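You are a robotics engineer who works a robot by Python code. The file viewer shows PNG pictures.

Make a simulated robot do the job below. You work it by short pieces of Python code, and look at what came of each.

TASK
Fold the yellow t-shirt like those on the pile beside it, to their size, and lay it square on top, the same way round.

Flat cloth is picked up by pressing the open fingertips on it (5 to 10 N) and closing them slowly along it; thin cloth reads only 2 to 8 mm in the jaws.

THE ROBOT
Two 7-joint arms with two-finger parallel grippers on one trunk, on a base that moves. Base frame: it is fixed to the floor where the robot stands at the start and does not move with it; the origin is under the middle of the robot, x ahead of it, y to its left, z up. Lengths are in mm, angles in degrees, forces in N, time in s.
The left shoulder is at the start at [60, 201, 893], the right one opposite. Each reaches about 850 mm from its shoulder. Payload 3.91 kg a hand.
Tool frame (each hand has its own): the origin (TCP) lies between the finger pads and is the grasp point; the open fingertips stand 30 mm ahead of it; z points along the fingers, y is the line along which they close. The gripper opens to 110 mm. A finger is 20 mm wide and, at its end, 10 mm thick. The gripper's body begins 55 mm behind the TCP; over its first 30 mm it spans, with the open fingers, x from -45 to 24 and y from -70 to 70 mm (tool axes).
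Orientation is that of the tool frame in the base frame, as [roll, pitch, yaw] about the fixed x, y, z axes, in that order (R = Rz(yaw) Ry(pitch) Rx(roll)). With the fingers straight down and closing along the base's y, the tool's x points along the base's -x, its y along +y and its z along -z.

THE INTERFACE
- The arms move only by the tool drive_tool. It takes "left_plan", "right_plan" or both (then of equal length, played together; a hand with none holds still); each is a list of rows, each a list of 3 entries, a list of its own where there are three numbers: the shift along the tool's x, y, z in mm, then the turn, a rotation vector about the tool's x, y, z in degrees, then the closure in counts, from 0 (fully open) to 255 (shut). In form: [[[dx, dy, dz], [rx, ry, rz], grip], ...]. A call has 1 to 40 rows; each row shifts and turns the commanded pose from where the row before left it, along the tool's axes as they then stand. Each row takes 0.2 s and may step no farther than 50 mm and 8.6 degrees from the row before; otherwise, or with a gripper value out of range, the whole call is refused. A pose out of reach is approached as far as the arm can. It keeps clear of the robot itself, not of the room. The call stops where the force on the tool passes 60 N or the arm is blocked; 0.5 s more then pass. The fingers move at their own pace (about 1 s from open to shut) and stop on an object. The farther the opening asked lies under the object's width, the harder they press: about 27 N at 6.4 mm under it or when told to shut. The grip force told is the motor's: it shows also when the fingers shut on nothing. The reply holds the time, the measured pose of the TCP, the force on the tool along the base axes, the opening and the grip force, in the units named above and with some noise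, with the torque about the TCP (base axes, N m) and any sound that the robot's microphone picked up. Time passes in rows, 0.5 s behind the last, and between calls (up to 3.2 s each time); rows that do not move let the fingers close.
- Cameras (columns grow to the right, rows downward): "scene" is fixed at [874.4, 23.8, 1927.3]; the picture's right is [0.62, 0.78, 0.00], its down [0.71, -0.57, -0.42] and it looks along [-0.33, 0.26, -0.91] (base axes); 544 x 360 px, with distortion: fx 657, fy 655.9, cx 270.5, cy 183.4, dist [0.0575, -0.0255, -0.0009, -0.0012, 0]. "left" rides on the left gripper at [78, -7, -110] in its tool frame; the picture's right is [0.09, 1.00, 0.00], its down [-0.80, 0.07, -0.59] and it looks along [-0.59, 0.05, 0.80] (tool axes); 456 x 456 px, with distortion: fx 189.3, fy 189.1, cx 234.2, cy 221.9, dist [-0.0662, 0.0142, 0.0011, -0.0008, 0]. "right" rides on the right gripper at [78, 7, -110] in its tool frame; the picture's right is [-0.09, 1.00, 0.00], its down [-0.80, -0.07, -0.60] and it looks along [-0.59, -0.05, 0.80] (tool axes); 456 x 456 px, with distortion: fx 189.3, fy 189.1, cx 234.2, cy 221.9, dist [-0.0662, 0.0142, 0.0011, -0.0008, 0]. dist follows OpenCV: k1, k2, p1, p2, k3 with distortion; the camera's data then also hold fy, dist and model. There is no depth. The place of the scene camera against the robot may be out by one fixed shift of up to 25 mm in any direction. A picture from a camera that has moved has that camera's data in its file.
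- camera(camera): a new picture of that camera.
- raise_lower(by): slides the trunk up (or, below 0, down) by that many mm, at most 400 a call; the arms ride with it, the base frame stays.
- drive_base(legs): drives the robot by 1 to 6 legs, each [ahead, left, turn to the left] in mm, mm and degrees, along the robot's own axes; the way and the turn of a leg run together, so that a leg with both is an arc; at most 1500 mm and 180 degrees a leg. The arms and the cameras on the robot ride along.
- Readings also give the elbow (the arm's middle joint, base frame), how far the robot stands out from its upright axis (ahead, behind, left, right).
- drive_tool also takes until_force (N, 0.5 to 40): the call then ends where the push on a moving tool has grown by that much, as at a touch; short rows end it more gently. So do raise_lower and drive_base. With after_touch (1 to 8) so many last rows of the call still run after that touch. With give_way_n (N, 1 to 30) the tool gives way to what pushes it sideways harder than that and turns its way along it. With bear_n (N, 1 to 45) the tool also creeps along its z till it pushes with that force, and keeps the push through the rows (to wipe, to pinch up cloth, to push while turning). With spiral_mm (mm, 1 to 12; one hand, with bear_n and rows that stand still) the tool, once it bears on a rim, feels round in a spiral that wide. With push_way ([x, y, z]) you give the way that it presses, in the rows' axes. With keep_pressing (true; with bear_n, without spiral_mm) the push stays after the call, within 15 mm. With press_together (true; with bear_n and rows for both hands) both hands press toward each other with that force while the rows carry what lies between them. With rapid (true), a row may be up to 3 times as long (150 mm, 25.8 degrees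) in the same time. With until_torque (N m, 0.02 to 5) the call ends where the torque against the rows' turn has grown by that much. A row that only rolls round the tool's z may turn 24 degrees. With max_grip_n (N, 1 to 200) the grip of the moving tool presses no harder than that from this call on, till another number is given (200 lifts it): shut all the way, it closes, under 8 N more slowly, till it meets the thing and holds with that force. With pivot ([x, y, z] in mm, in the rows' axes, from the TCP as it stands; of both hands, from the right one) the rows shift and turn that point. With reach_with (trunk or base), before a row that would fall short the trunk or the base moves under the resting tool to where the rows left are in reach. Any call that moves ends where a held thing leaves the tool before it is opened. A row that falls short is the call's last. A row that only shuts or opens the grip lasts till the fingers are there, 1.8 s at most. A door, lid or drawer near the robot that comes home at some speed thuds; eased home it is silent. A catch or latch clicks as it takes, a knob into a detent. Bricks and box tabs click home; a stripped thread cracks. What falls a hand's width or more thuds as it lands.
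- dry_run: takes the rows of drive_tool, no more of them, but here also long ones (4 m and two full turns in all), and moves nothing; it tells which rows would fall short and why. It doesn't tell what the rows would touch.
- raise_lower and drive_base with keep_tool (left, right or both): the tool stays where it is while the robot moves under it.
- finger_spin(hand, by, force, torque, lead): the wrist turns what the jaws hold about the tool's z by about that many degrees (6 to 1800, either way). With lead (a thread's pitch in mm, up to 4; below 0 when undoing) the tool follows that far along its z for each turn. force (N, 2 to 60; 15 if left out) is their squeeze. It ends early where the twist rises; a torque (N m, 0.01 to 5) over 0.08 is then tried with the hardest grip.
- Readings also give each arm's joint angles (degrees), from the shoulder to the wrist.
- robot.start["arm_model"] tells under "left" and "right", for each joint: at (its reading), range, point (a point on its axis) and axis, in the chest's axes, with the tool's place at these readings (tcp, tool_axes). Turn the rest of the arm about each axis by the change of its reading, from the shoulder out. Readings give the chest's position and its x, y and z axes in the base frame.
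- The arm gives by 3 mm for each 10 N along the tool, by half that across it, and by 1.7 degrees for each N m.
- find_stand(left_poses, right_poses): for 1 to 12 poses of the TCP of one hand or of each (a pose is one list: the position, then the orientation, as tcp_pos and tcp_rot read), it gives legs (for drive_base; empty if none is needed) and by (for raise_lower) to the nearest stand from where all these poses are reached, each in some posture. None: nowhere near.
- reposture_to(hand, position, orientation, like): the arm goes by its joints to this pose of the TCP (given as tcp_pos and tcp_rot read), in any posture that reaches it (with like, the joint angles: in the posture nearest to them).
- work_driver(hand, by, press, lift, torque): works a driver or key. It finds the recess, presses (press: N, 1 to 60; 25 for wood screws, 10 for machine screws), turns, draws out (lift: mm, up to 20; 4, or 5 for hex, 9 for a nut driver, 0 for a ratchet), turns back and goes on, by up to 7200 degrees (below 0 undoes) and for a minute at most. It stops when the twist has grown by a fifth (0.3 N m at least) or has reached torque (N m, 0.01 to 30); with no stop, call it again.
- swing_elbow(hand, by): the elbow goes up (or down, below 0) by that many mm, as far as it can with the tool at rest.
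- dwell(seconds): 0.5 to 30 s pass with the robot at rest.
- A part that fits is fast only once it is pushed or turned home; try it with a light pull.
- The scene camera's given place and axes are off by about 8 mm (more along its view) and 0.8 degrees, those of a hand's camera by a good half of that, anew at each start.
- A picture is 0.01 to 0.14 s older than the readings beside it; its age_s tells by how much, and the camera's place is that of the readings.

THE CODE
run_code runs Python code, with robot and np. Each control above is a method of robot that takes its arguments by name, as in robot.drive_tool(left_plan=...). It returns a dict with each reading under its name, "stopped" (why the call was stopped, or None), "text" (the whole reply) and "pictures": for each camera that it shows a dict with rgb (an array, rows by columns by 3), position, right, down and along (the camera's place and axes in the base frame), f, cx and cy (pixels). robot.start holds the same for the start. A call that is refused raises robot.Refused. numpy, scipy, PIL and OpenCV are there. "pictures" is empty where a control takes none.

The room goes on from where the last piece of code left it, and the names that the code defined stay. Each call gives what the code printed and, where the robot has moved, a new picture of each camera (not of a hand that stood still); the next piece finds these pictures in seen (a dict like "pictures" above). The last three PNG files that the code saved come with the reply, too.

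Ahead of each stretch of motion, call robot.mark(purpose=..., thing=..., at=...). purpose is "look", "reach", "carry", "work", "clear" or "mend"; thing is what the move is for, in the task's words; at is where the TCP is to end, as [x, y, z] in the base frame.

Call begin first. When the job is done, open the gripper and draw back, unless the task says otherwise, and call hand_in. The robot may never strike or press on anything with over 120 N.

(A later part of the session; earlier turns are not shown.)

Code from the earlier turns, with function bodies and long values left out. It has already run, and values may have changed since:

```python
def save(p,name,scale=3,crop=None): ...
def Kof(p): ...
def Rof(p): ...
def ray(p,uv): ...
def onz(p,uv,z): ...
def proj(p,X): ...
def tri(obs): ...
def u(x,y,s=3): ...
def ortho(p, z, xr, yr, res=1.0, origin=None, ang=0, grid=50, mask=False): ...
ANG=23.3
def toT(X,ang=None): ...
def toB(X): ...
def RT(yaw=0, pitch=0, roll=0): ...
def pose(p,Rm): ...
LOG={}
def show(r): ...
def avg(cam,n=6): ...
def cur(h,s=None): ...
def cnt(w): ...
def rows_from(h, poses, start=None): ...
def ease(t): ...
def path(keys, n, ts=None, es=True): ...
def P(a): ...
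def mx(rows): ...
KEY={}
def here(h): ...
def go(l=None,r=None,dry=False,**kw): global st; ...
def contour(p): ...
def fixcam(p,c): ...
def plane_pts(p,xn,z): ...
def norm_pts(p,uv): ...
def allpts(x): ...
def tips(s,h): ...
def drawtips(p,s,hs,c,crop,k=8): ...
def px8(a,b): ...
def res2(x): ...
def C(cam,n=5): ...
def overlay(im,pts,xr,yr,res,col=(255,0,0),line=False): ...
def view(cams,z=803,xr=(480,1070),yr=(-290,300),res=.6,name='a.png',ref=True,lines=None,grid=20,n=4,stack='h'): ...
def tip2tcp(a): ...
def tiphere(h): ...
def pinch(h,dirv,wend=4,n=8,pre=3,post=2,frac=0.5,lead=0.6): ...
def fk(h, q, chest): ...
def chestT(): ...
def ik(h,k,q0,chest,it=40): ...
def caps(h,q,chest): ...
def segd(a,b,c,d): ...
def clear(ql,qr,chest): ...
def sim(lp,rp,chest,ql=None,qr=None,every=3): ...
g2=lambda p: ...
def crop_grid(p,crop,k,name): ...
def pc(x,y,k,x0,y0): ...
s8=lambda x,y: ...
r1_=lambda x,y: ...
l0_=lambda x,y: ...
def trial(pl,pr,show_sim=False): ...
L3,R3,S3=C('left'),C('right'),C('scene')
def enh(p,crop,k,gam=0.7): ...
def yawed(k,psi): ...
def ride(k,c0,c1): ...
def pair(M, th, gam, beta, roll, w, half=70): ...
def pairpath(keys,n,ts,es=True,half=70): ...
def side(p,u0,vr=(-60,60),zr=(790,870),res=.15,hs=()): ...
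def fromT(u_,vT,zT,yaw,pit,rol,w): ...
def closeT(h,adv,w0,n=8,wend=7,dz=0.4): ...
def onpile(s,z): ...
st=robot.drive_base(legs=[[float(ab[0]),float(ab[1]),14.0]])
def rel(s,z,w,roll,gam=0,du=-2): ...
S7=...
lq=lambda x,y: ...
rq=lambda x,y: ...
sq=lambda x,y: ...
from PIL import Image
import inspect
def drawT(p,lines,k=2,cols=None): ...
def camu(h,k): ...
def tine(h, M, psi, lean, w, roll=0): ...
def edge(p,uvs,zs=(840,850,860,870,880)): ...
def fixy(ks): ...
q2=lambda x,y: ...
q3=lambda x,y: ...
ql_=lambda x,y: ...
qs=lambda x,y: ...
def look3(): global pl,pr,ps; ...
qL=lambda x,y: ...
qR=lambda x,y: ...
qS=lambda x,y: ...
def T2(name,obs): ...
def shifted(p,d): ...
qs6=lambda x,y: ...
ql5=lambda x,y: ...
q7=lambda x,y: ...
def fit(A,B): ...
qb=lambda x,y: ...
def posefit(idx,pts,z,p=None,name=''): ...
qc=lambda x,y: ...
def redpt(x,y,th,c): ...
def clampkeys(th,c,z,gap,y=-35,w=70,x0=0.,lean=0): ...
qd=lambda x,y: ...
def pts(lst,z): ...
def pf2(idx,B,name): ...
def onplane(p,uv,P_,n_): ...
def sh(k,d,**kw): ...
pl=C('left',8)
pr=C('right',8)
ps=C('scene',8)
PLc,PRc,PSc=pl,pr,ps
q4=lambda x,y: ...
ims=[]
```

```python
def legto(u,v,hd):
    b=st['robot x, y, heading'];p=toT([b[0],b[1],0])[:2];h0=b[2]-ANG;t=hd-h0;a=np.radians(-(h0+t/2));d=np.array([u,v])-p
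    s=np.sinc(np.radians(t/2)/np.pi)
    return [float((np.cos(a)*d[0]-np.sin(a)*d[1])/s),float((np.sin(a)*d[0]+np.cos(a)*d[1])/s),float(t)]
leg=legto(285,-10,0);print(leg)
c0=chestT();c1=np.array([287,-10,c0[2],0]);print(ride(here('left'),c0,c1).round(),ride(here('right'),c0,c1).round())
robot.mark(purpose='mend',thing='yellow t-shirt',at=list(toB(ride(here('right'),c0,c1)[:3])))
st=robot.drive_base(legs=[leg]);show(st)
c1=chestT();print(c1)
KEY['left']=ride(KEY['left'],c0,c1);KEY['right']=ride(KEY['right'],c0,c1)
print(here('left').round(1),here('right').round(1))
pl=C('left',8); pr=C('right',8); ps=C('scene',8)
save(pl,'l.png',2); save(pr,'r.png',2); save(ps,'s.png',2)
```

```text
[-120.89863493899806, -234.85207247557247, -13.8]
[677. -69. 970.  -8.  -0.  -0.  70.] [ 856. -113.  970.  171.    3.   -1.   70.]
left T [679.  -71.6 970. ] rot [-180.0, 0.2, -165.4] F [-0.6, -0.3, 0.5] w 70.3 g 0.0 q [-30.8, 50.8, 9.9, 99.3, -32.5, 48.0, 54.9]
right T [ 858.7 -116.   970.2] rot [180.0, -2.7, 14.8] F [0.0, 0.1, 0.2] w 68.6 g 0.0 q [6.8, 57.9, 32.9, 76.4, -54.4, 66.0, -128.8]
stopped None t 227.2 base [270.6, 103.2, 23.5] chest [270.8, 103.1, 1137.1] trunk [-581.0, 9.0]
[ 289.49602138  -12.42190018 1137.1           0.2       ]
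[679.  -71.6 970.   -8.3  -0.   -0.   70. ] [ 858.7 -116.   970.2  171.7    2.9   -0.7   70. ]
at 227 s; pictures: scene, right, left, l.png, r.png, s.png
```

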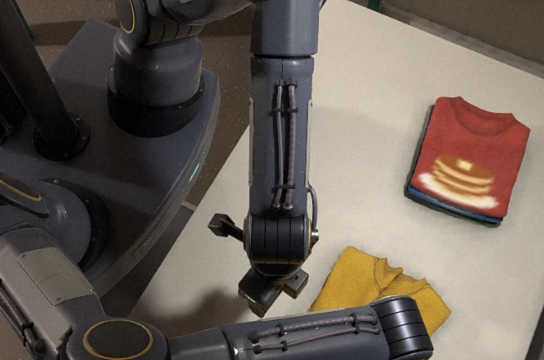

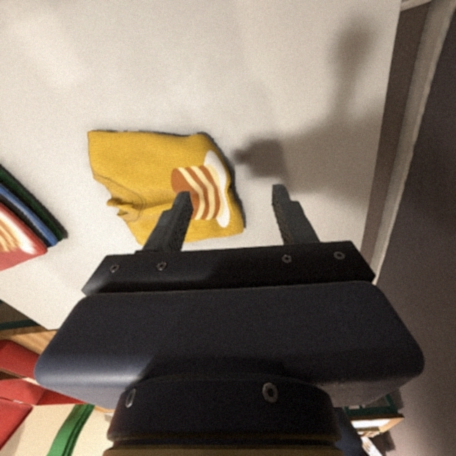

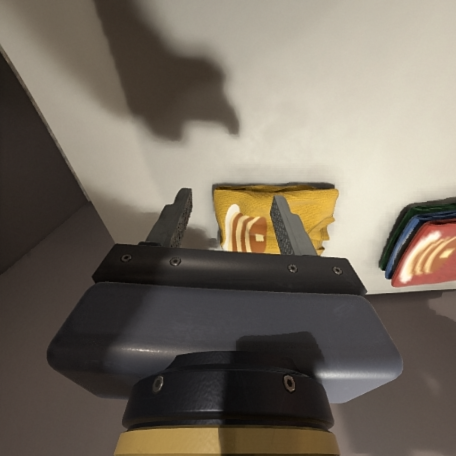

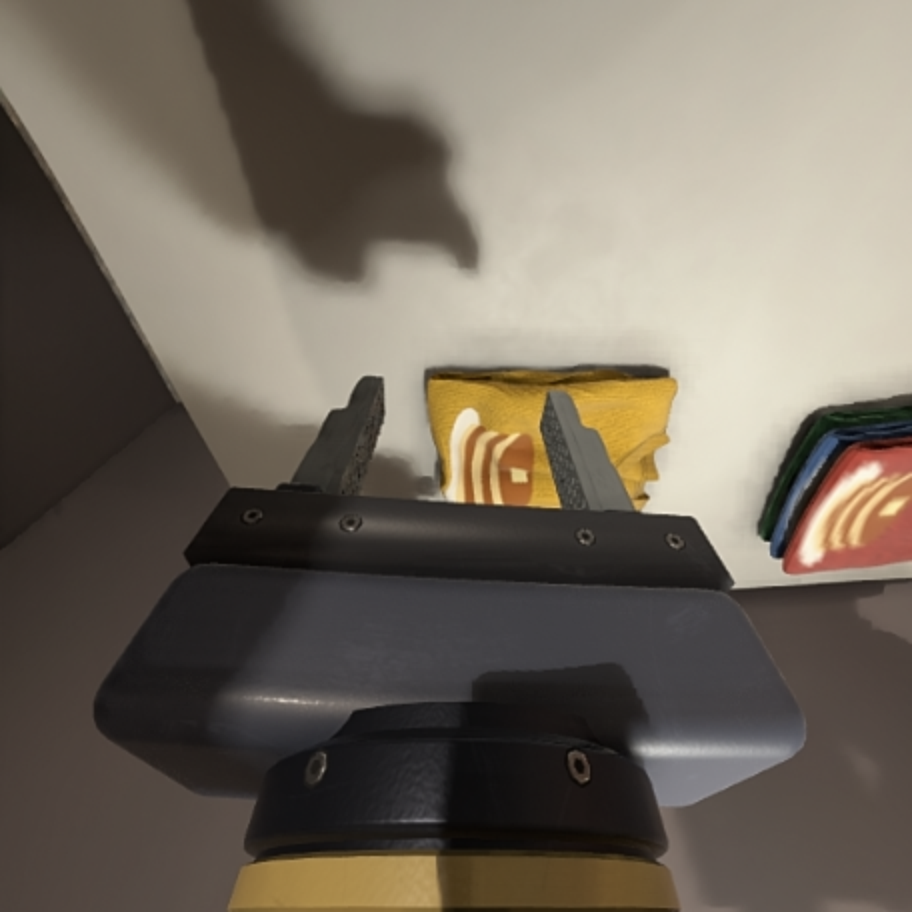

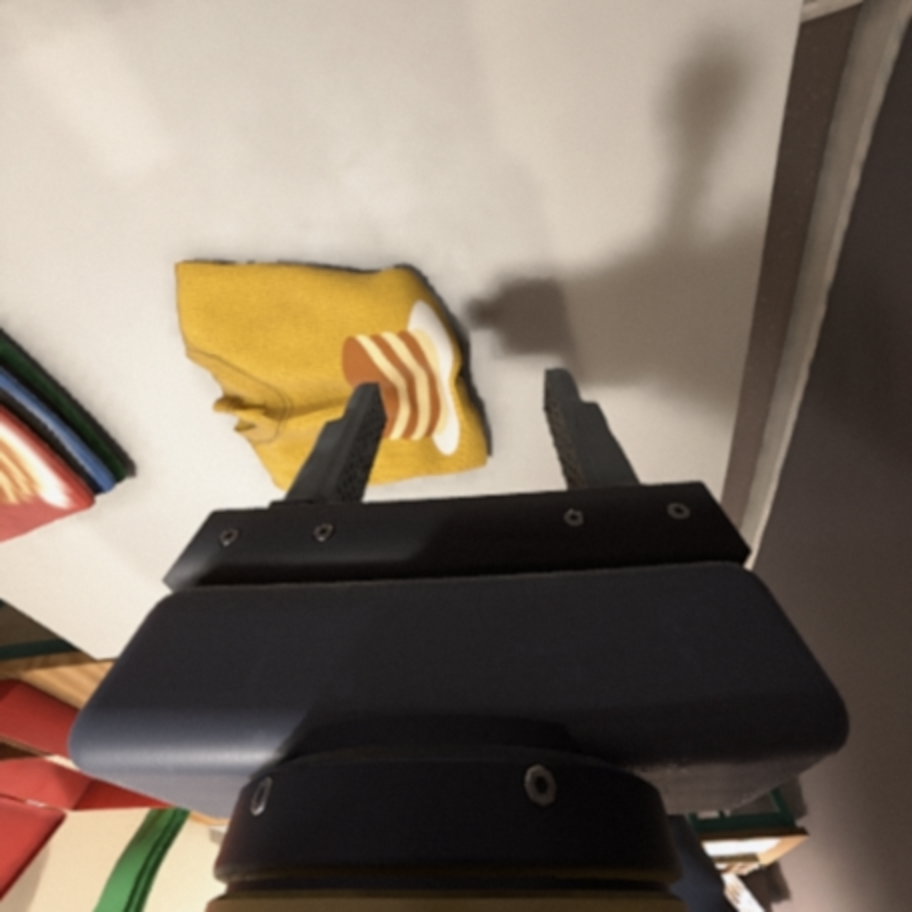

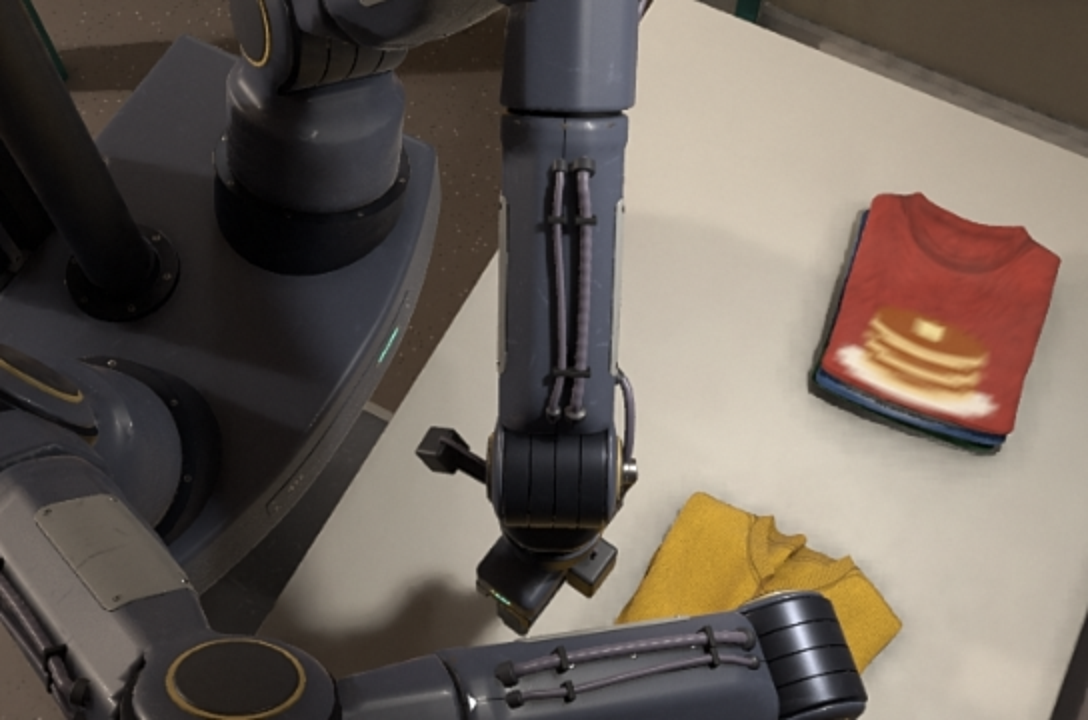

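```python
PLd,PRd,PSd=pl,pr,ps
for uv in [(428,6),(400,150),(378,240),(450,10),(420,160),(400,10),(366,230)]: print(uv,toT(onz(pr,uv,0)).round(),toT(onz(pr,uv,801)).round())
Image.fromarray(enh(pl,(200,170,350,260),9,0.6)).save('l.png')
Image.fromarray(enh(ps,(295,235,465,345),8,0.7)).save('s.png')
T2('near shoulder',[(pl,(338.5,190)),(ps,(349,246))])
T2('near fold',[(pl,(213.5,190)),(pr,(243,231))])
view([pl,PLc,ps],z=812,xr=(700,860),yr=(-20,140),res=0.28,name='a.png',ref=False)
```

```text
(428, 6) [1079. -986.    0.] [ 971. -361.  801.]
(400, 150) [  491. -1011.     0.] [ 816. -367.  801.]
(378, 240) [ -192. -1004.     0.] [ 636. -365.  801.]
(450, 10) [ 1044. -1076.     0.] [ 961. -384.  801.]
(420, 160) [  403. -1149.     0.] [ 793. -403.  801.]
(400, 10) [1095. -879.    0.] [ 975. -332.  801.]
(366, 230) [ -68. -894.    0.] [ 669. -336.  801.]
near shoulder [743.  97. 811.] [0.2, 0.2]
near fold [ 730. -106.  813.] [0.6, 0.6]
at 227 s; pictures: l.png, s.png, a.png
```

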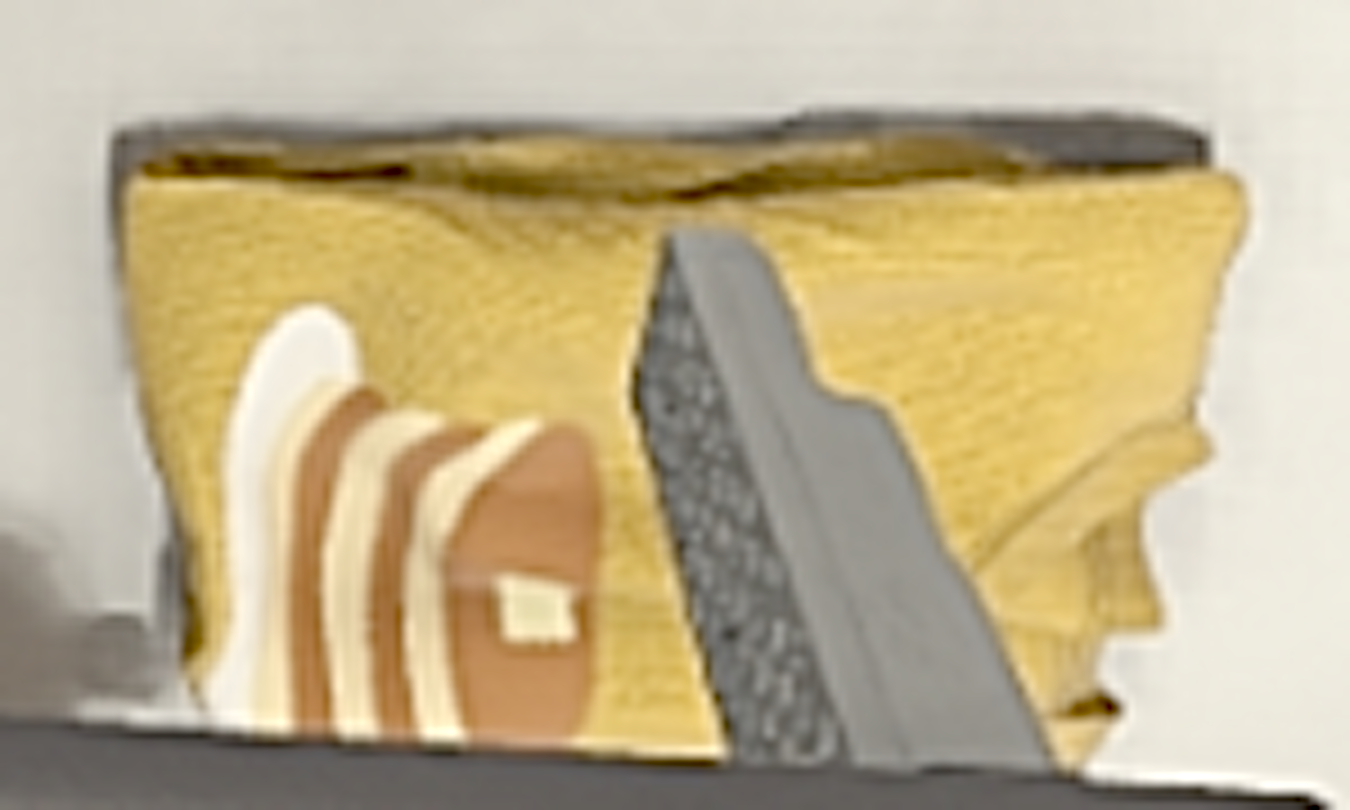

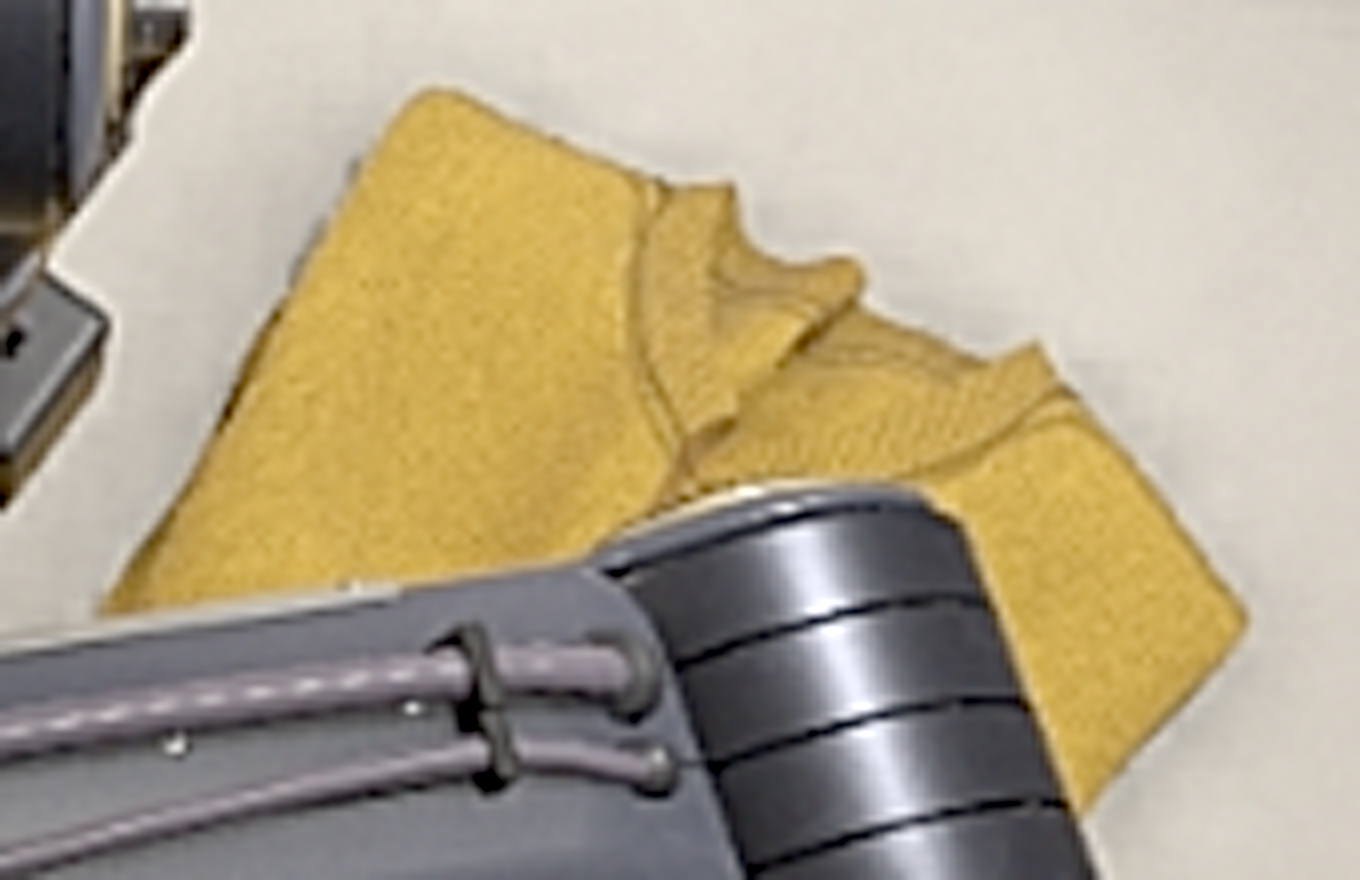

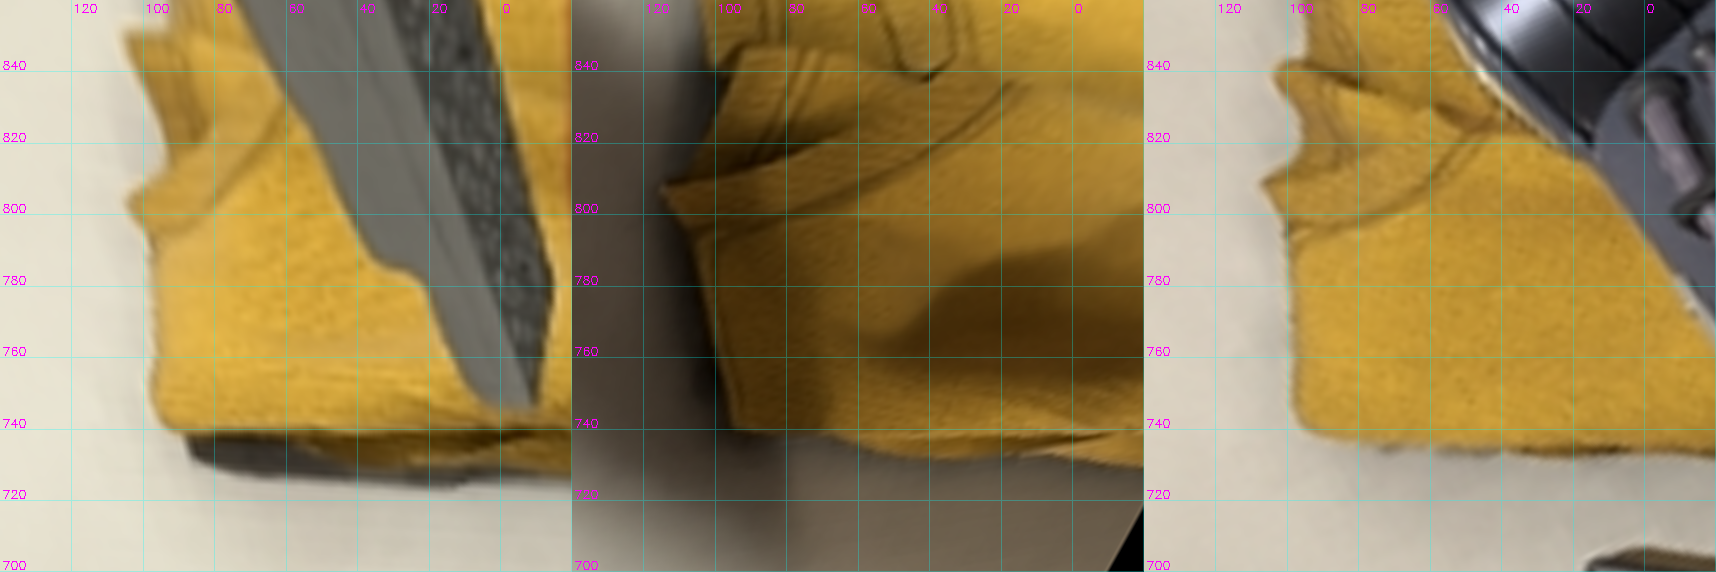

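```python
def K(u,v,z,yaw,pitch=0,roll=0,w=0): return np.array([u,v,z,yaw,pitch,roll,w],float)
kl=[tiphere('left'),K(690,110,945,-50,0,0,55),K(730,265,915,-90,0,0,42)]
kr=[tiphere('right'),K(820,-20,925,132,2,0,50),K(755,78,860,94,0,0,36),K(748,86,826,90,0,0,34)]
lpA=tip2tcp(path(kl,16,[0,1,2]));rpA=tip2tcp(path(kr,16,[0,1.2,2.4,3]))
ql,qr=sim(lpA,rpA,chestT(),every=4)
kr2=[K(758,86,808,90),K(760,60,885,62),K(765,-70,965,0),K(765,-200,925,-60),K(760,-262,870,-90)]
kl2=[kl[-1],K(732,255,915,-90,w=42),K(738,200,905,-90,w=42),K(745,110,875,-90,w=42),K(750,50,840,-90,w=42)]
lpB=tip2tcp(path(kl2,30,[0,1,2,3,3.8]));rpB=tip2tcp(path(kr2,30,[0,1,2,3,3.8]))
print('flip');ql,qr=sim(lpB,rpB,chestT(),ql,qr,every=5)
kl3=[K(760,45,808,-90),K(800,70,930,-90,8),K(880,110,1080,-90,20),K(900,115,1185,-90,30),K(780,115,1000,-90,10),K(610,115,815,-90,-10)]
kr3=[kr2[-1],K(800,-285,945,-90,8),K(880,-262,1080,-90,20),K(900,-262,1185,-90,30),K(780,-262,1000,-90,10),K(610,-262,815,-90,-10)]
lpC=tip2tcp(path(kl3,36,[0,1,2,3,4.3,6]));rpC=tip2tcp(path(kr3,36,[0,1,2,3,4.3,6]))
print('hang');ql,qr=sim(lpC,rpC,chestT(),ql,qr,every=5)
L_=np.vstack([lpA[3::4],lpB[2::3],lpC[2::3]]);R_=np.vstack([rpA[3::4],rpB[2::3],rpC[2::3]])
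d=go(L_,R_,dry=True)
```

```text
0 err 0 0 (38, 'wrist', 'wrist') [-29  50  10 101 -33  48  52] [   6   58   32   77  -54   66 -125]
4 err 0 0 (32, 'wrist', 'wrist') [-16  42  14 110 -39  46  27] [ -2  60  28  78 -51  63 -96]
8 err 0 0 (22, 'wrist', 'wrist') [  4  34  18 114 -43  46 -11] [-14  64  22  79 -47  58 -53]
12 err 0 0 (42, 'wrist', 'wrist') [ 21  34  21 110 -46  46 -48] [-22  72  17  79 -45  51 -28]
15 err 0 0 (73, 'wrist', 'wrist') [ 27  36  22 106 -48  47 -63] [-23  74  15  78 -45  49 -25]
flip
0 err 0 0 (76, 'body', 'wrist') [ 27  36  22 106 -48  47 -63] [-22  77  15  75 -45  49 -26]
5 err 0 0 (67, 'wrist', 'wrist') [ 26  37  22 106 -48  47 -63] [-23  71  14  78 -42  51 -17]
10 err 0 0 (76, 'wrist', 'wrist') [ 24  37  22 106 -48  47 -60] [-24  60  10  84 -34  52   5]
15 err 0 0 (137, 'wrist', 'body') [ 17  42  21 106 -50  47 -51] [-21  44  -2  94 -23  51  39]
20 err 0 0 (161, 'wrist', 'cam') [  7  49  20 104 -53  45 -40] [-17  41 -16 100 -15  42  68]
25 err 0 0 (158, 'wrist', 'cam') [  0  56  18 100 -55  44 -33] [-12  44 -22 101  -8  36  83]
29 err 0 0 (159, 'wrist', 'cam') [ -2  60  18  97 -55  44 -31] [-10  47 -24 101  -5  33  87]
hang
0 err 0 0 (151, 'wrist', 'cam') [ -3  64  16  94 -57  42 -31] [ -9  46 -24 101  -5  33  87]
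5 err 0 0 (187, 'wrist', 'cam') [ -2  54  19  96 -55  46 -33] [ -9  41 -25 100  -6  34  85]
10 err 0 0 (214, 'wrist', 'cam') [  1  42  24  89 -51  54 -44] [-15  34 -26  91  -7  42  88]
15 err 0 0 (222, 'wrist', 'cam') [ -1  33  28  79 -50  60 -51] [-22  26 -27  80  -9  49  91]
20 err 0 0 (224, 'wrist', 'cam') [  1  31  28  88 -48  58 -48] [-23  24 -28  89 -11  46  92]
25 err 0 0 (226, 'wrist', 'cam') [  5  38  23 107 -49  49 -40] [-17  32 -28 108  -9  36  90]
30 err 0 0 (228, 'wrist', 'cam') [  5  48  17 116 -55  40 -32] [-11  42 -26 117  -8  26  89]
35 err 0 0 (230, 'wrist', 'cam') [  3  55  12 120 -60  34 -25] [ -7  49 -25 121  -8  19  88]
max step {'left_plan': (np.float64(126.5), np.float64(25.3)), 'right_plan': (np.float64(126.5), np.float64(33.5))}
every row is in reach
at 227 s; pictures: scene
```

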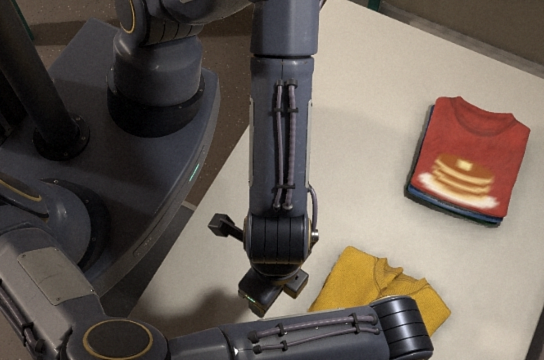

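```python
lpA=tip2tcp(path(kl,18,[0,0.9,2]));rpA=tip2tcp(path(kr,18,[0,1.35,2.5,3]))
print(mx(rows_from('left',P(lpA))),mx(rows_from('right',P(rpA))))
sim(lpA,rpA,chestT(),every=3)
robot.mark(purpose='mend',thing='yellow t-shirt',at=list(toB(rpA[-1][:3])))
go(lpA,rpA)
pl=C('left',8); pr=C('right',8); ps=C('scene',8)
Image.fromarray(enh(pr,(130,90,350,260),5,0.7)).save('r.png')
view([pr,pl],z=811,xr=(700,860),yr=(-20,140),res=0.25,name='a.png',ref=False)
```

```text
(np.float64(25.9), np.float64(6.0)) (np.float64(29.4), np.float64(8.5))
0 err 0 0 (39, 'wrist', 'wrist') [-29  50  10 101 -33  48  52] [   6   58   32   76  -54   66 -126]
3 err 0 0 (45, 'wrist', 'wrist') [-20  44  13 107 -37  46  35] [   2   59   31   77  -53   65 -112]
6 err 0 0 (54, 'wrist', 'wrist') [ -7  38  15 113 -41  46  11] [ -3  60  28  78 -51  62 -90]
9 err 0 0 (45, 'wrist', 'wrist') [  6  34  18 114 -44  46 -16] [-12  63  23  79 -48  59 -62]
12 err 0 0 (33, 'wrist', 'wrist') [ 17  33  20 112 -46  46 -40] [-20  69  19  79 -45  54 -35]
15 err 0 0 (59, 'wrist', 'wrist') [ 24  35  22 108 -47  47 -57] [-22  73  16  78 -45  50 -26]
17 err 0 0 (73, 'wrist', 'wrist') [ 27  36  22 106 -48  47 -63] [-23  74  15  78 -45  49 -25]
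max step {'left_plan': (np.float64(25.9), np.float64(6.0)), 'right_plan': (np.float64(29.4), np.float64(8.5))}
left T [730.1 265.4 944.6] rot [-179.8, 0.2, 113.6] F [-0.9, 0.1, 0.7] w 42.3 g 0.0 q [26.4, 35.9, 21.8, 106.6, -46.9, 46.8, -63.3]
right T [747.7  86.5 856.3] rot [179.9, -0.1, -66.7] F [0.0, 0.0, 0.3] w 33.6 g 0.1 q [-22.8, 73.9, 15.2, 78.5, -45.1, 48.6, -25.1]
stopped None t 232.0 base [270.7, 103.4, 23.5] chest [269.9, 105.3, 1137.4] trunk [-581.0, 9.0]
["left joints allow a turn about the tool's z of: [120.0, -320.0]", "right joints allow a turn about the tool's z of: [260.0, -160.0]"]
at 232 s; pictures: scene, right, left, r.png, a.png
```

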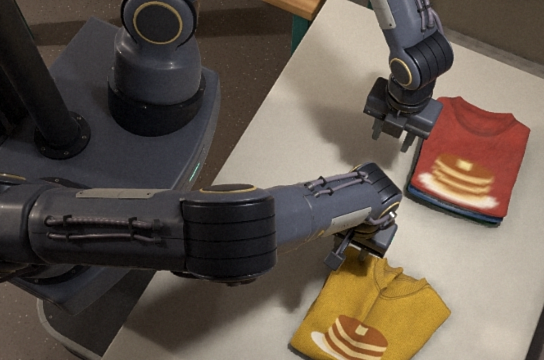

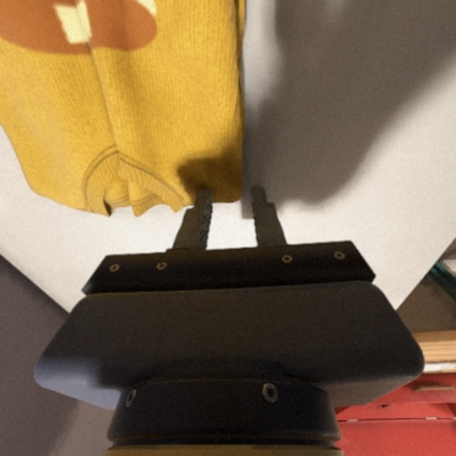

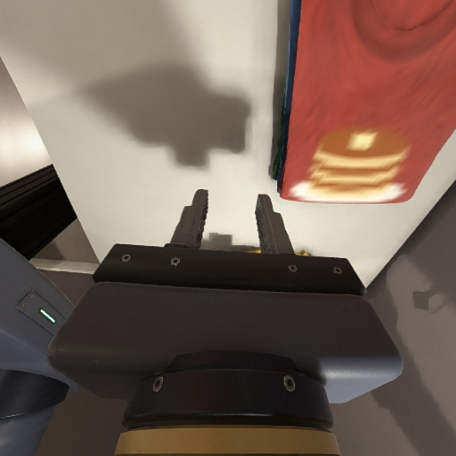

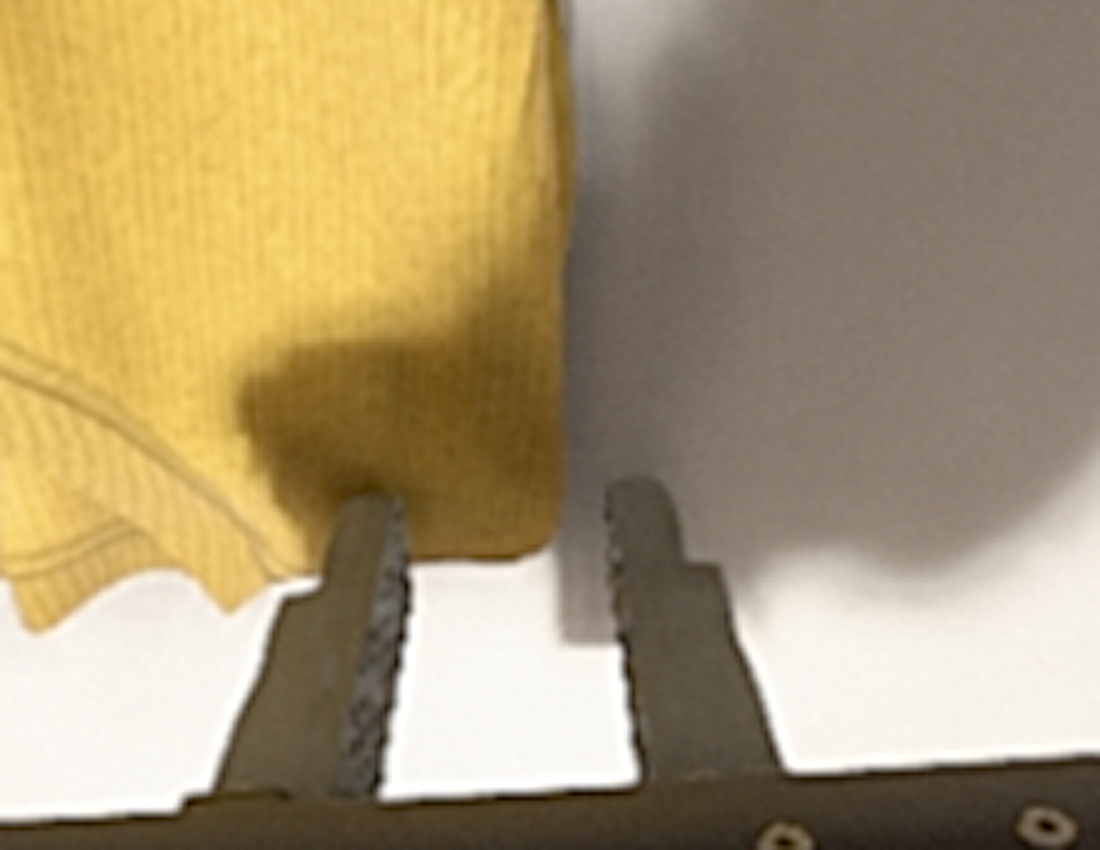

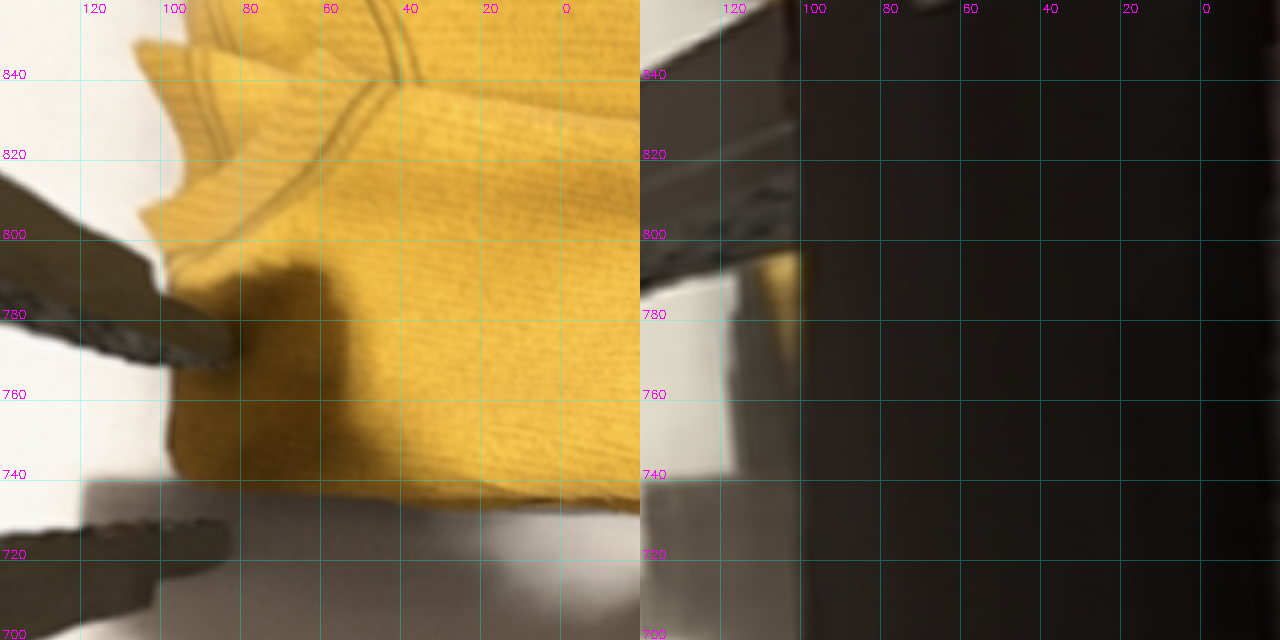

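```python
k0=tiphere('right');k1=K(749,87,809,90,0,0,34)
go(None,tip2tcp(path([k0,k1],3)))
go(None,pinch('right',(1,0),wend=6,n=7,pre=2,post=2),bear_n=5)
print(tiphere('right').round(1))
pr=C('right',8)
Image.fromarray(enh(pr,(130,90,350,260),5,0.7)).save('r.png')
```

```text
max step {'right_plan': (np.float64(7.3), np.float64(0.1))}
left T [730.3 265.4 944.6] rot [-179.8, 0.3, 113.6] F [-0.7, -0.1, 0.5] w 42.3 g 0.1 q [26.4, 36.0, 21.8, 106.6, -47.0, 46.8, -63.3]
right T [749.2  87.3 839.2] rot [179.9, -0.1, -66.7] F [0.3, -0.2, 1.3] w 33.6 g 0.0 q [-22.6, 76.2, 14.4, 77.3, -45.6, 47.4, -25.1]
stopped None t 232.9 base [270.7, 103.4, 23.5] chest [269.9, 105.3, 1137.5] trunk [-581.0, 9.0]
["right joints allow a turn about the tool's z of: [260.0, -160.0]"]
max step {'right_plan': (np.float64(3.8), np.float64(0.1))}
left T [730.2 265.4 944.6] rot [-179.8, 0.2, 113.6] F [-0.9, 0.2, 0.5] w 42.3 g 0.1 q [26.4, 36.0, 21.8, 106.6, -47.0, 46.9, -63.3]
right T [763.4  87.7 837.5] rot [-179.9, -0.2, -66.6] F [-1.0, 0.0, 5.3] w 3.9 g 26.9 q [-22.0, 77.5, 14.7, 73.9, -45.3, 48.9, -27.3]
stopped None t 236.0 base [270.7, 103.4, 23.5] chest [269.6, 105.1, 1137.5] trunk [-581.0, 9.0]
["right joints allow a turn about the tool's z of: [260.0, -150.0]"]
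[763.4  87.7 807.5  90.    0.    0.    0. ]
at 236 s; pictures: scene, right, r.png
```

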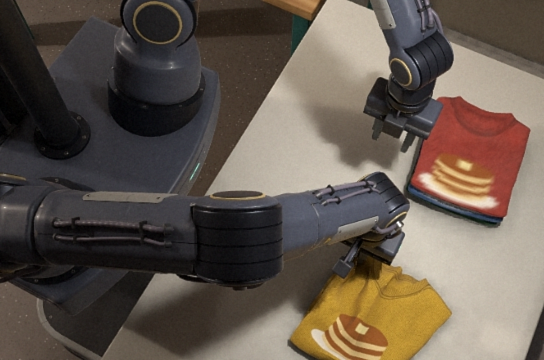

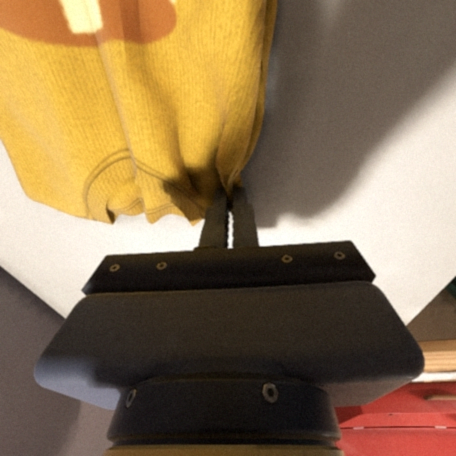

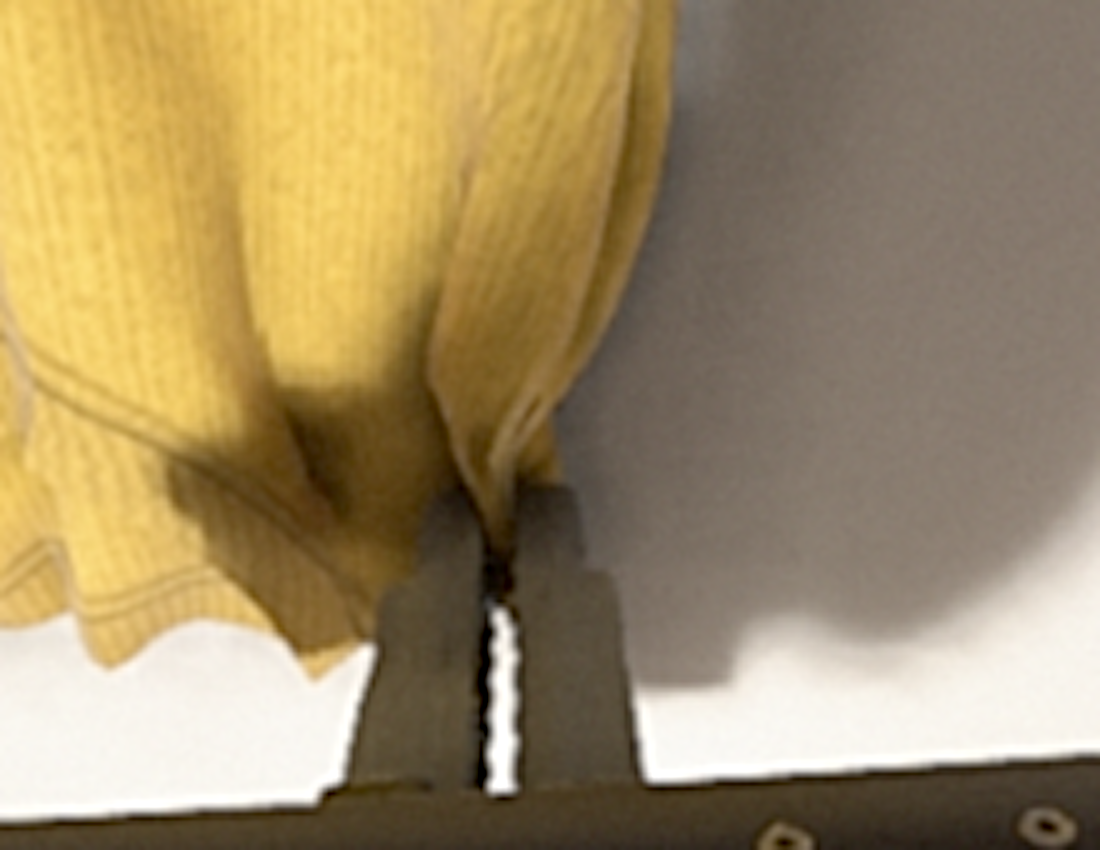

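```python
k0=tiphere('right')
kr2=[k0,K(758,55,885,58),K(755,-70,962,0),K(752,-195,925,-58),K(748,-255,872,-90)]
kl2=[tiphere('left'),K(732,255,915,-90,w=42),K(736,205,908,-90,w=42),K(742,120,885,-90,w=42),K(748,62,850,-90,w=42)]
lpB=tip2tcp(path(kl2,32,[0,1,2,3,3.8]));rpB=tip2tcp(path(kr2,32,[0,1,2,3,3.8]))
print(mx(rows_from('right',P(rpB))))
robot.mark(purpose='mend',thing='yellow t-shirt',at=list(toB(rpB[-1][:3])))
go(lpB[:12],rpB[:12])
pl=C('left',5); pr=C('right',5); ps=C('scene',5)
save(pl,'l.png',2); save(pr,'r.png',2); save(ps,'s.png',2)
```

```text
(np.float64(26.1), np.float64(9.7))
max step {'left_plan': (np.float64(5.5), np.float64(0.4)), 'right_plan': (np.float64(21.1), np.float64(7.8))}
left T [733.2 246.  944.9] rot [179.8, 0.0, 113.1] F [-0.4, 0.0, 0.2] w 42.3 g 0.0 q [23.4, 36.8, 21.5, 107.0, -47.8, 46.6, -60.2]
right T [755.7  27.9 940.9] rot [179.9, 0.3, -113.4] F [0.1, 0.2, 0.1] w 3.9 g 27.1 q [-24.2, 57.7, 7.6, 87.3, -31.8, 49.6, 9.4]
stopped None t 238.9 base [270.6, 103.4, 23.5] chest [269.9, 105.0, 1137.4] trunk [-581.0, 9.0]
["left joints allow a turn about the tool's z of: [120.0, -320.0]", "right joints allow a turn about the tool's z of: [220.0, -200.0]"]
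at 241 s; pictures: scene, right, left, l.png, r.png, s.png
```

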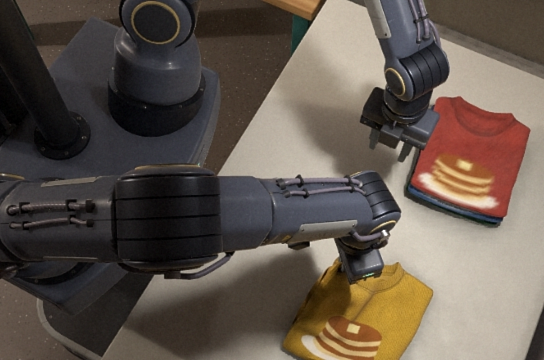

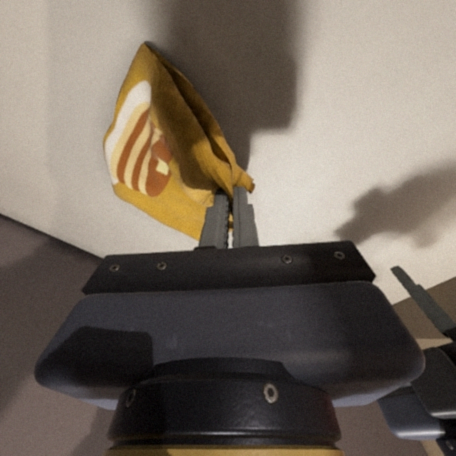

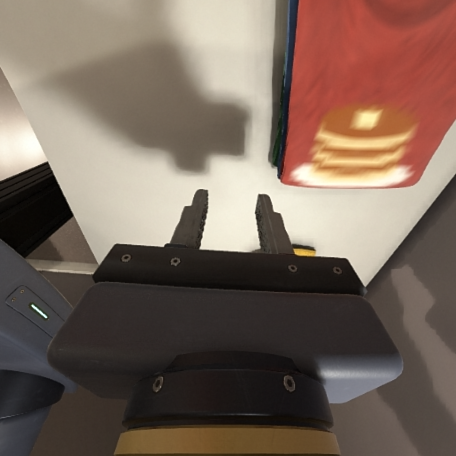

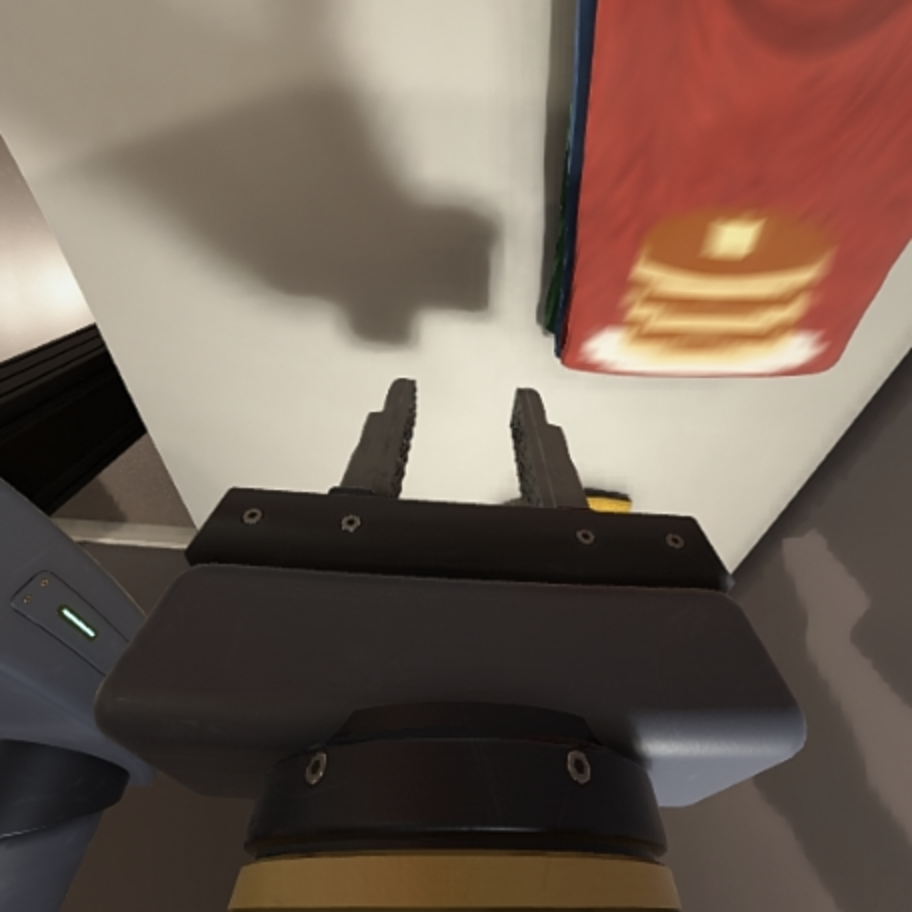

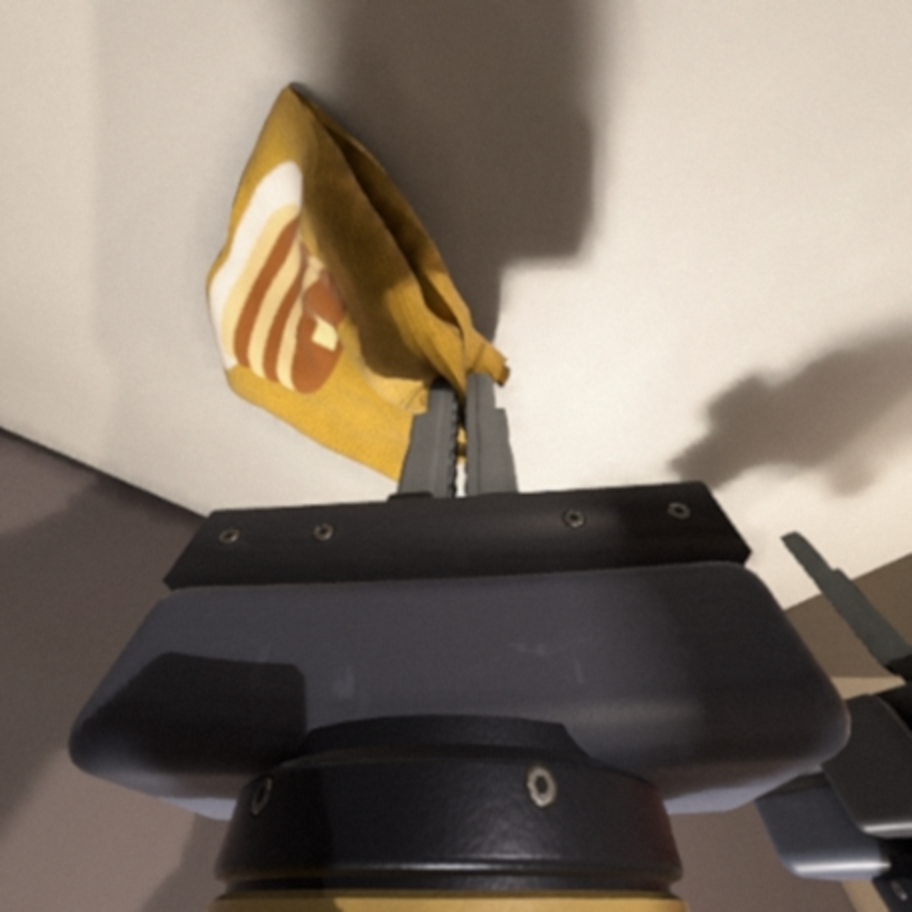

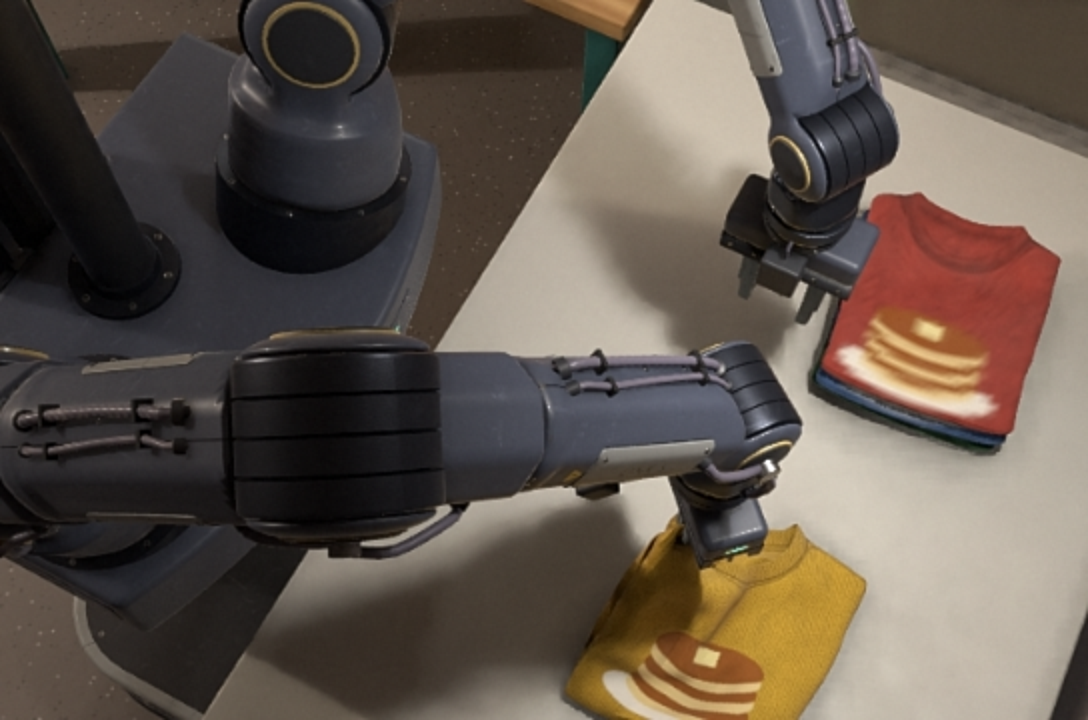

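```python
pr=C('right',12); ps=C('scene',12)
Image.fromarray(enh(pr,(90,30,290,250),5,0.55)).save('r.png')
Image.fromarray(enh(ps,(270,230,450,360),7,0.6)).save('s.png')
edge(pr,[(254,187),(146,42)],zs=(805,820,850,880,905))
edge(ps,[(338,259),(283,345)],zs=(805,820,850,880,905))
```

```text
(254, 187) [(769, 79), (764, 73), (755, 61), (746, 48), (738, 38)]
(146, 42) [(716, -113), (715, -107), (712, -96), (709, -85), (706, -76)]
(338, 259) [(736, 68), (736, 62), (738, 51), (740, 41), (742, 31)]
(283, 345) [(719, -111), (720, -114), (723, -120), (725, -126), (727, -131)]
at 245 s; pictures: r.png, s.png
```

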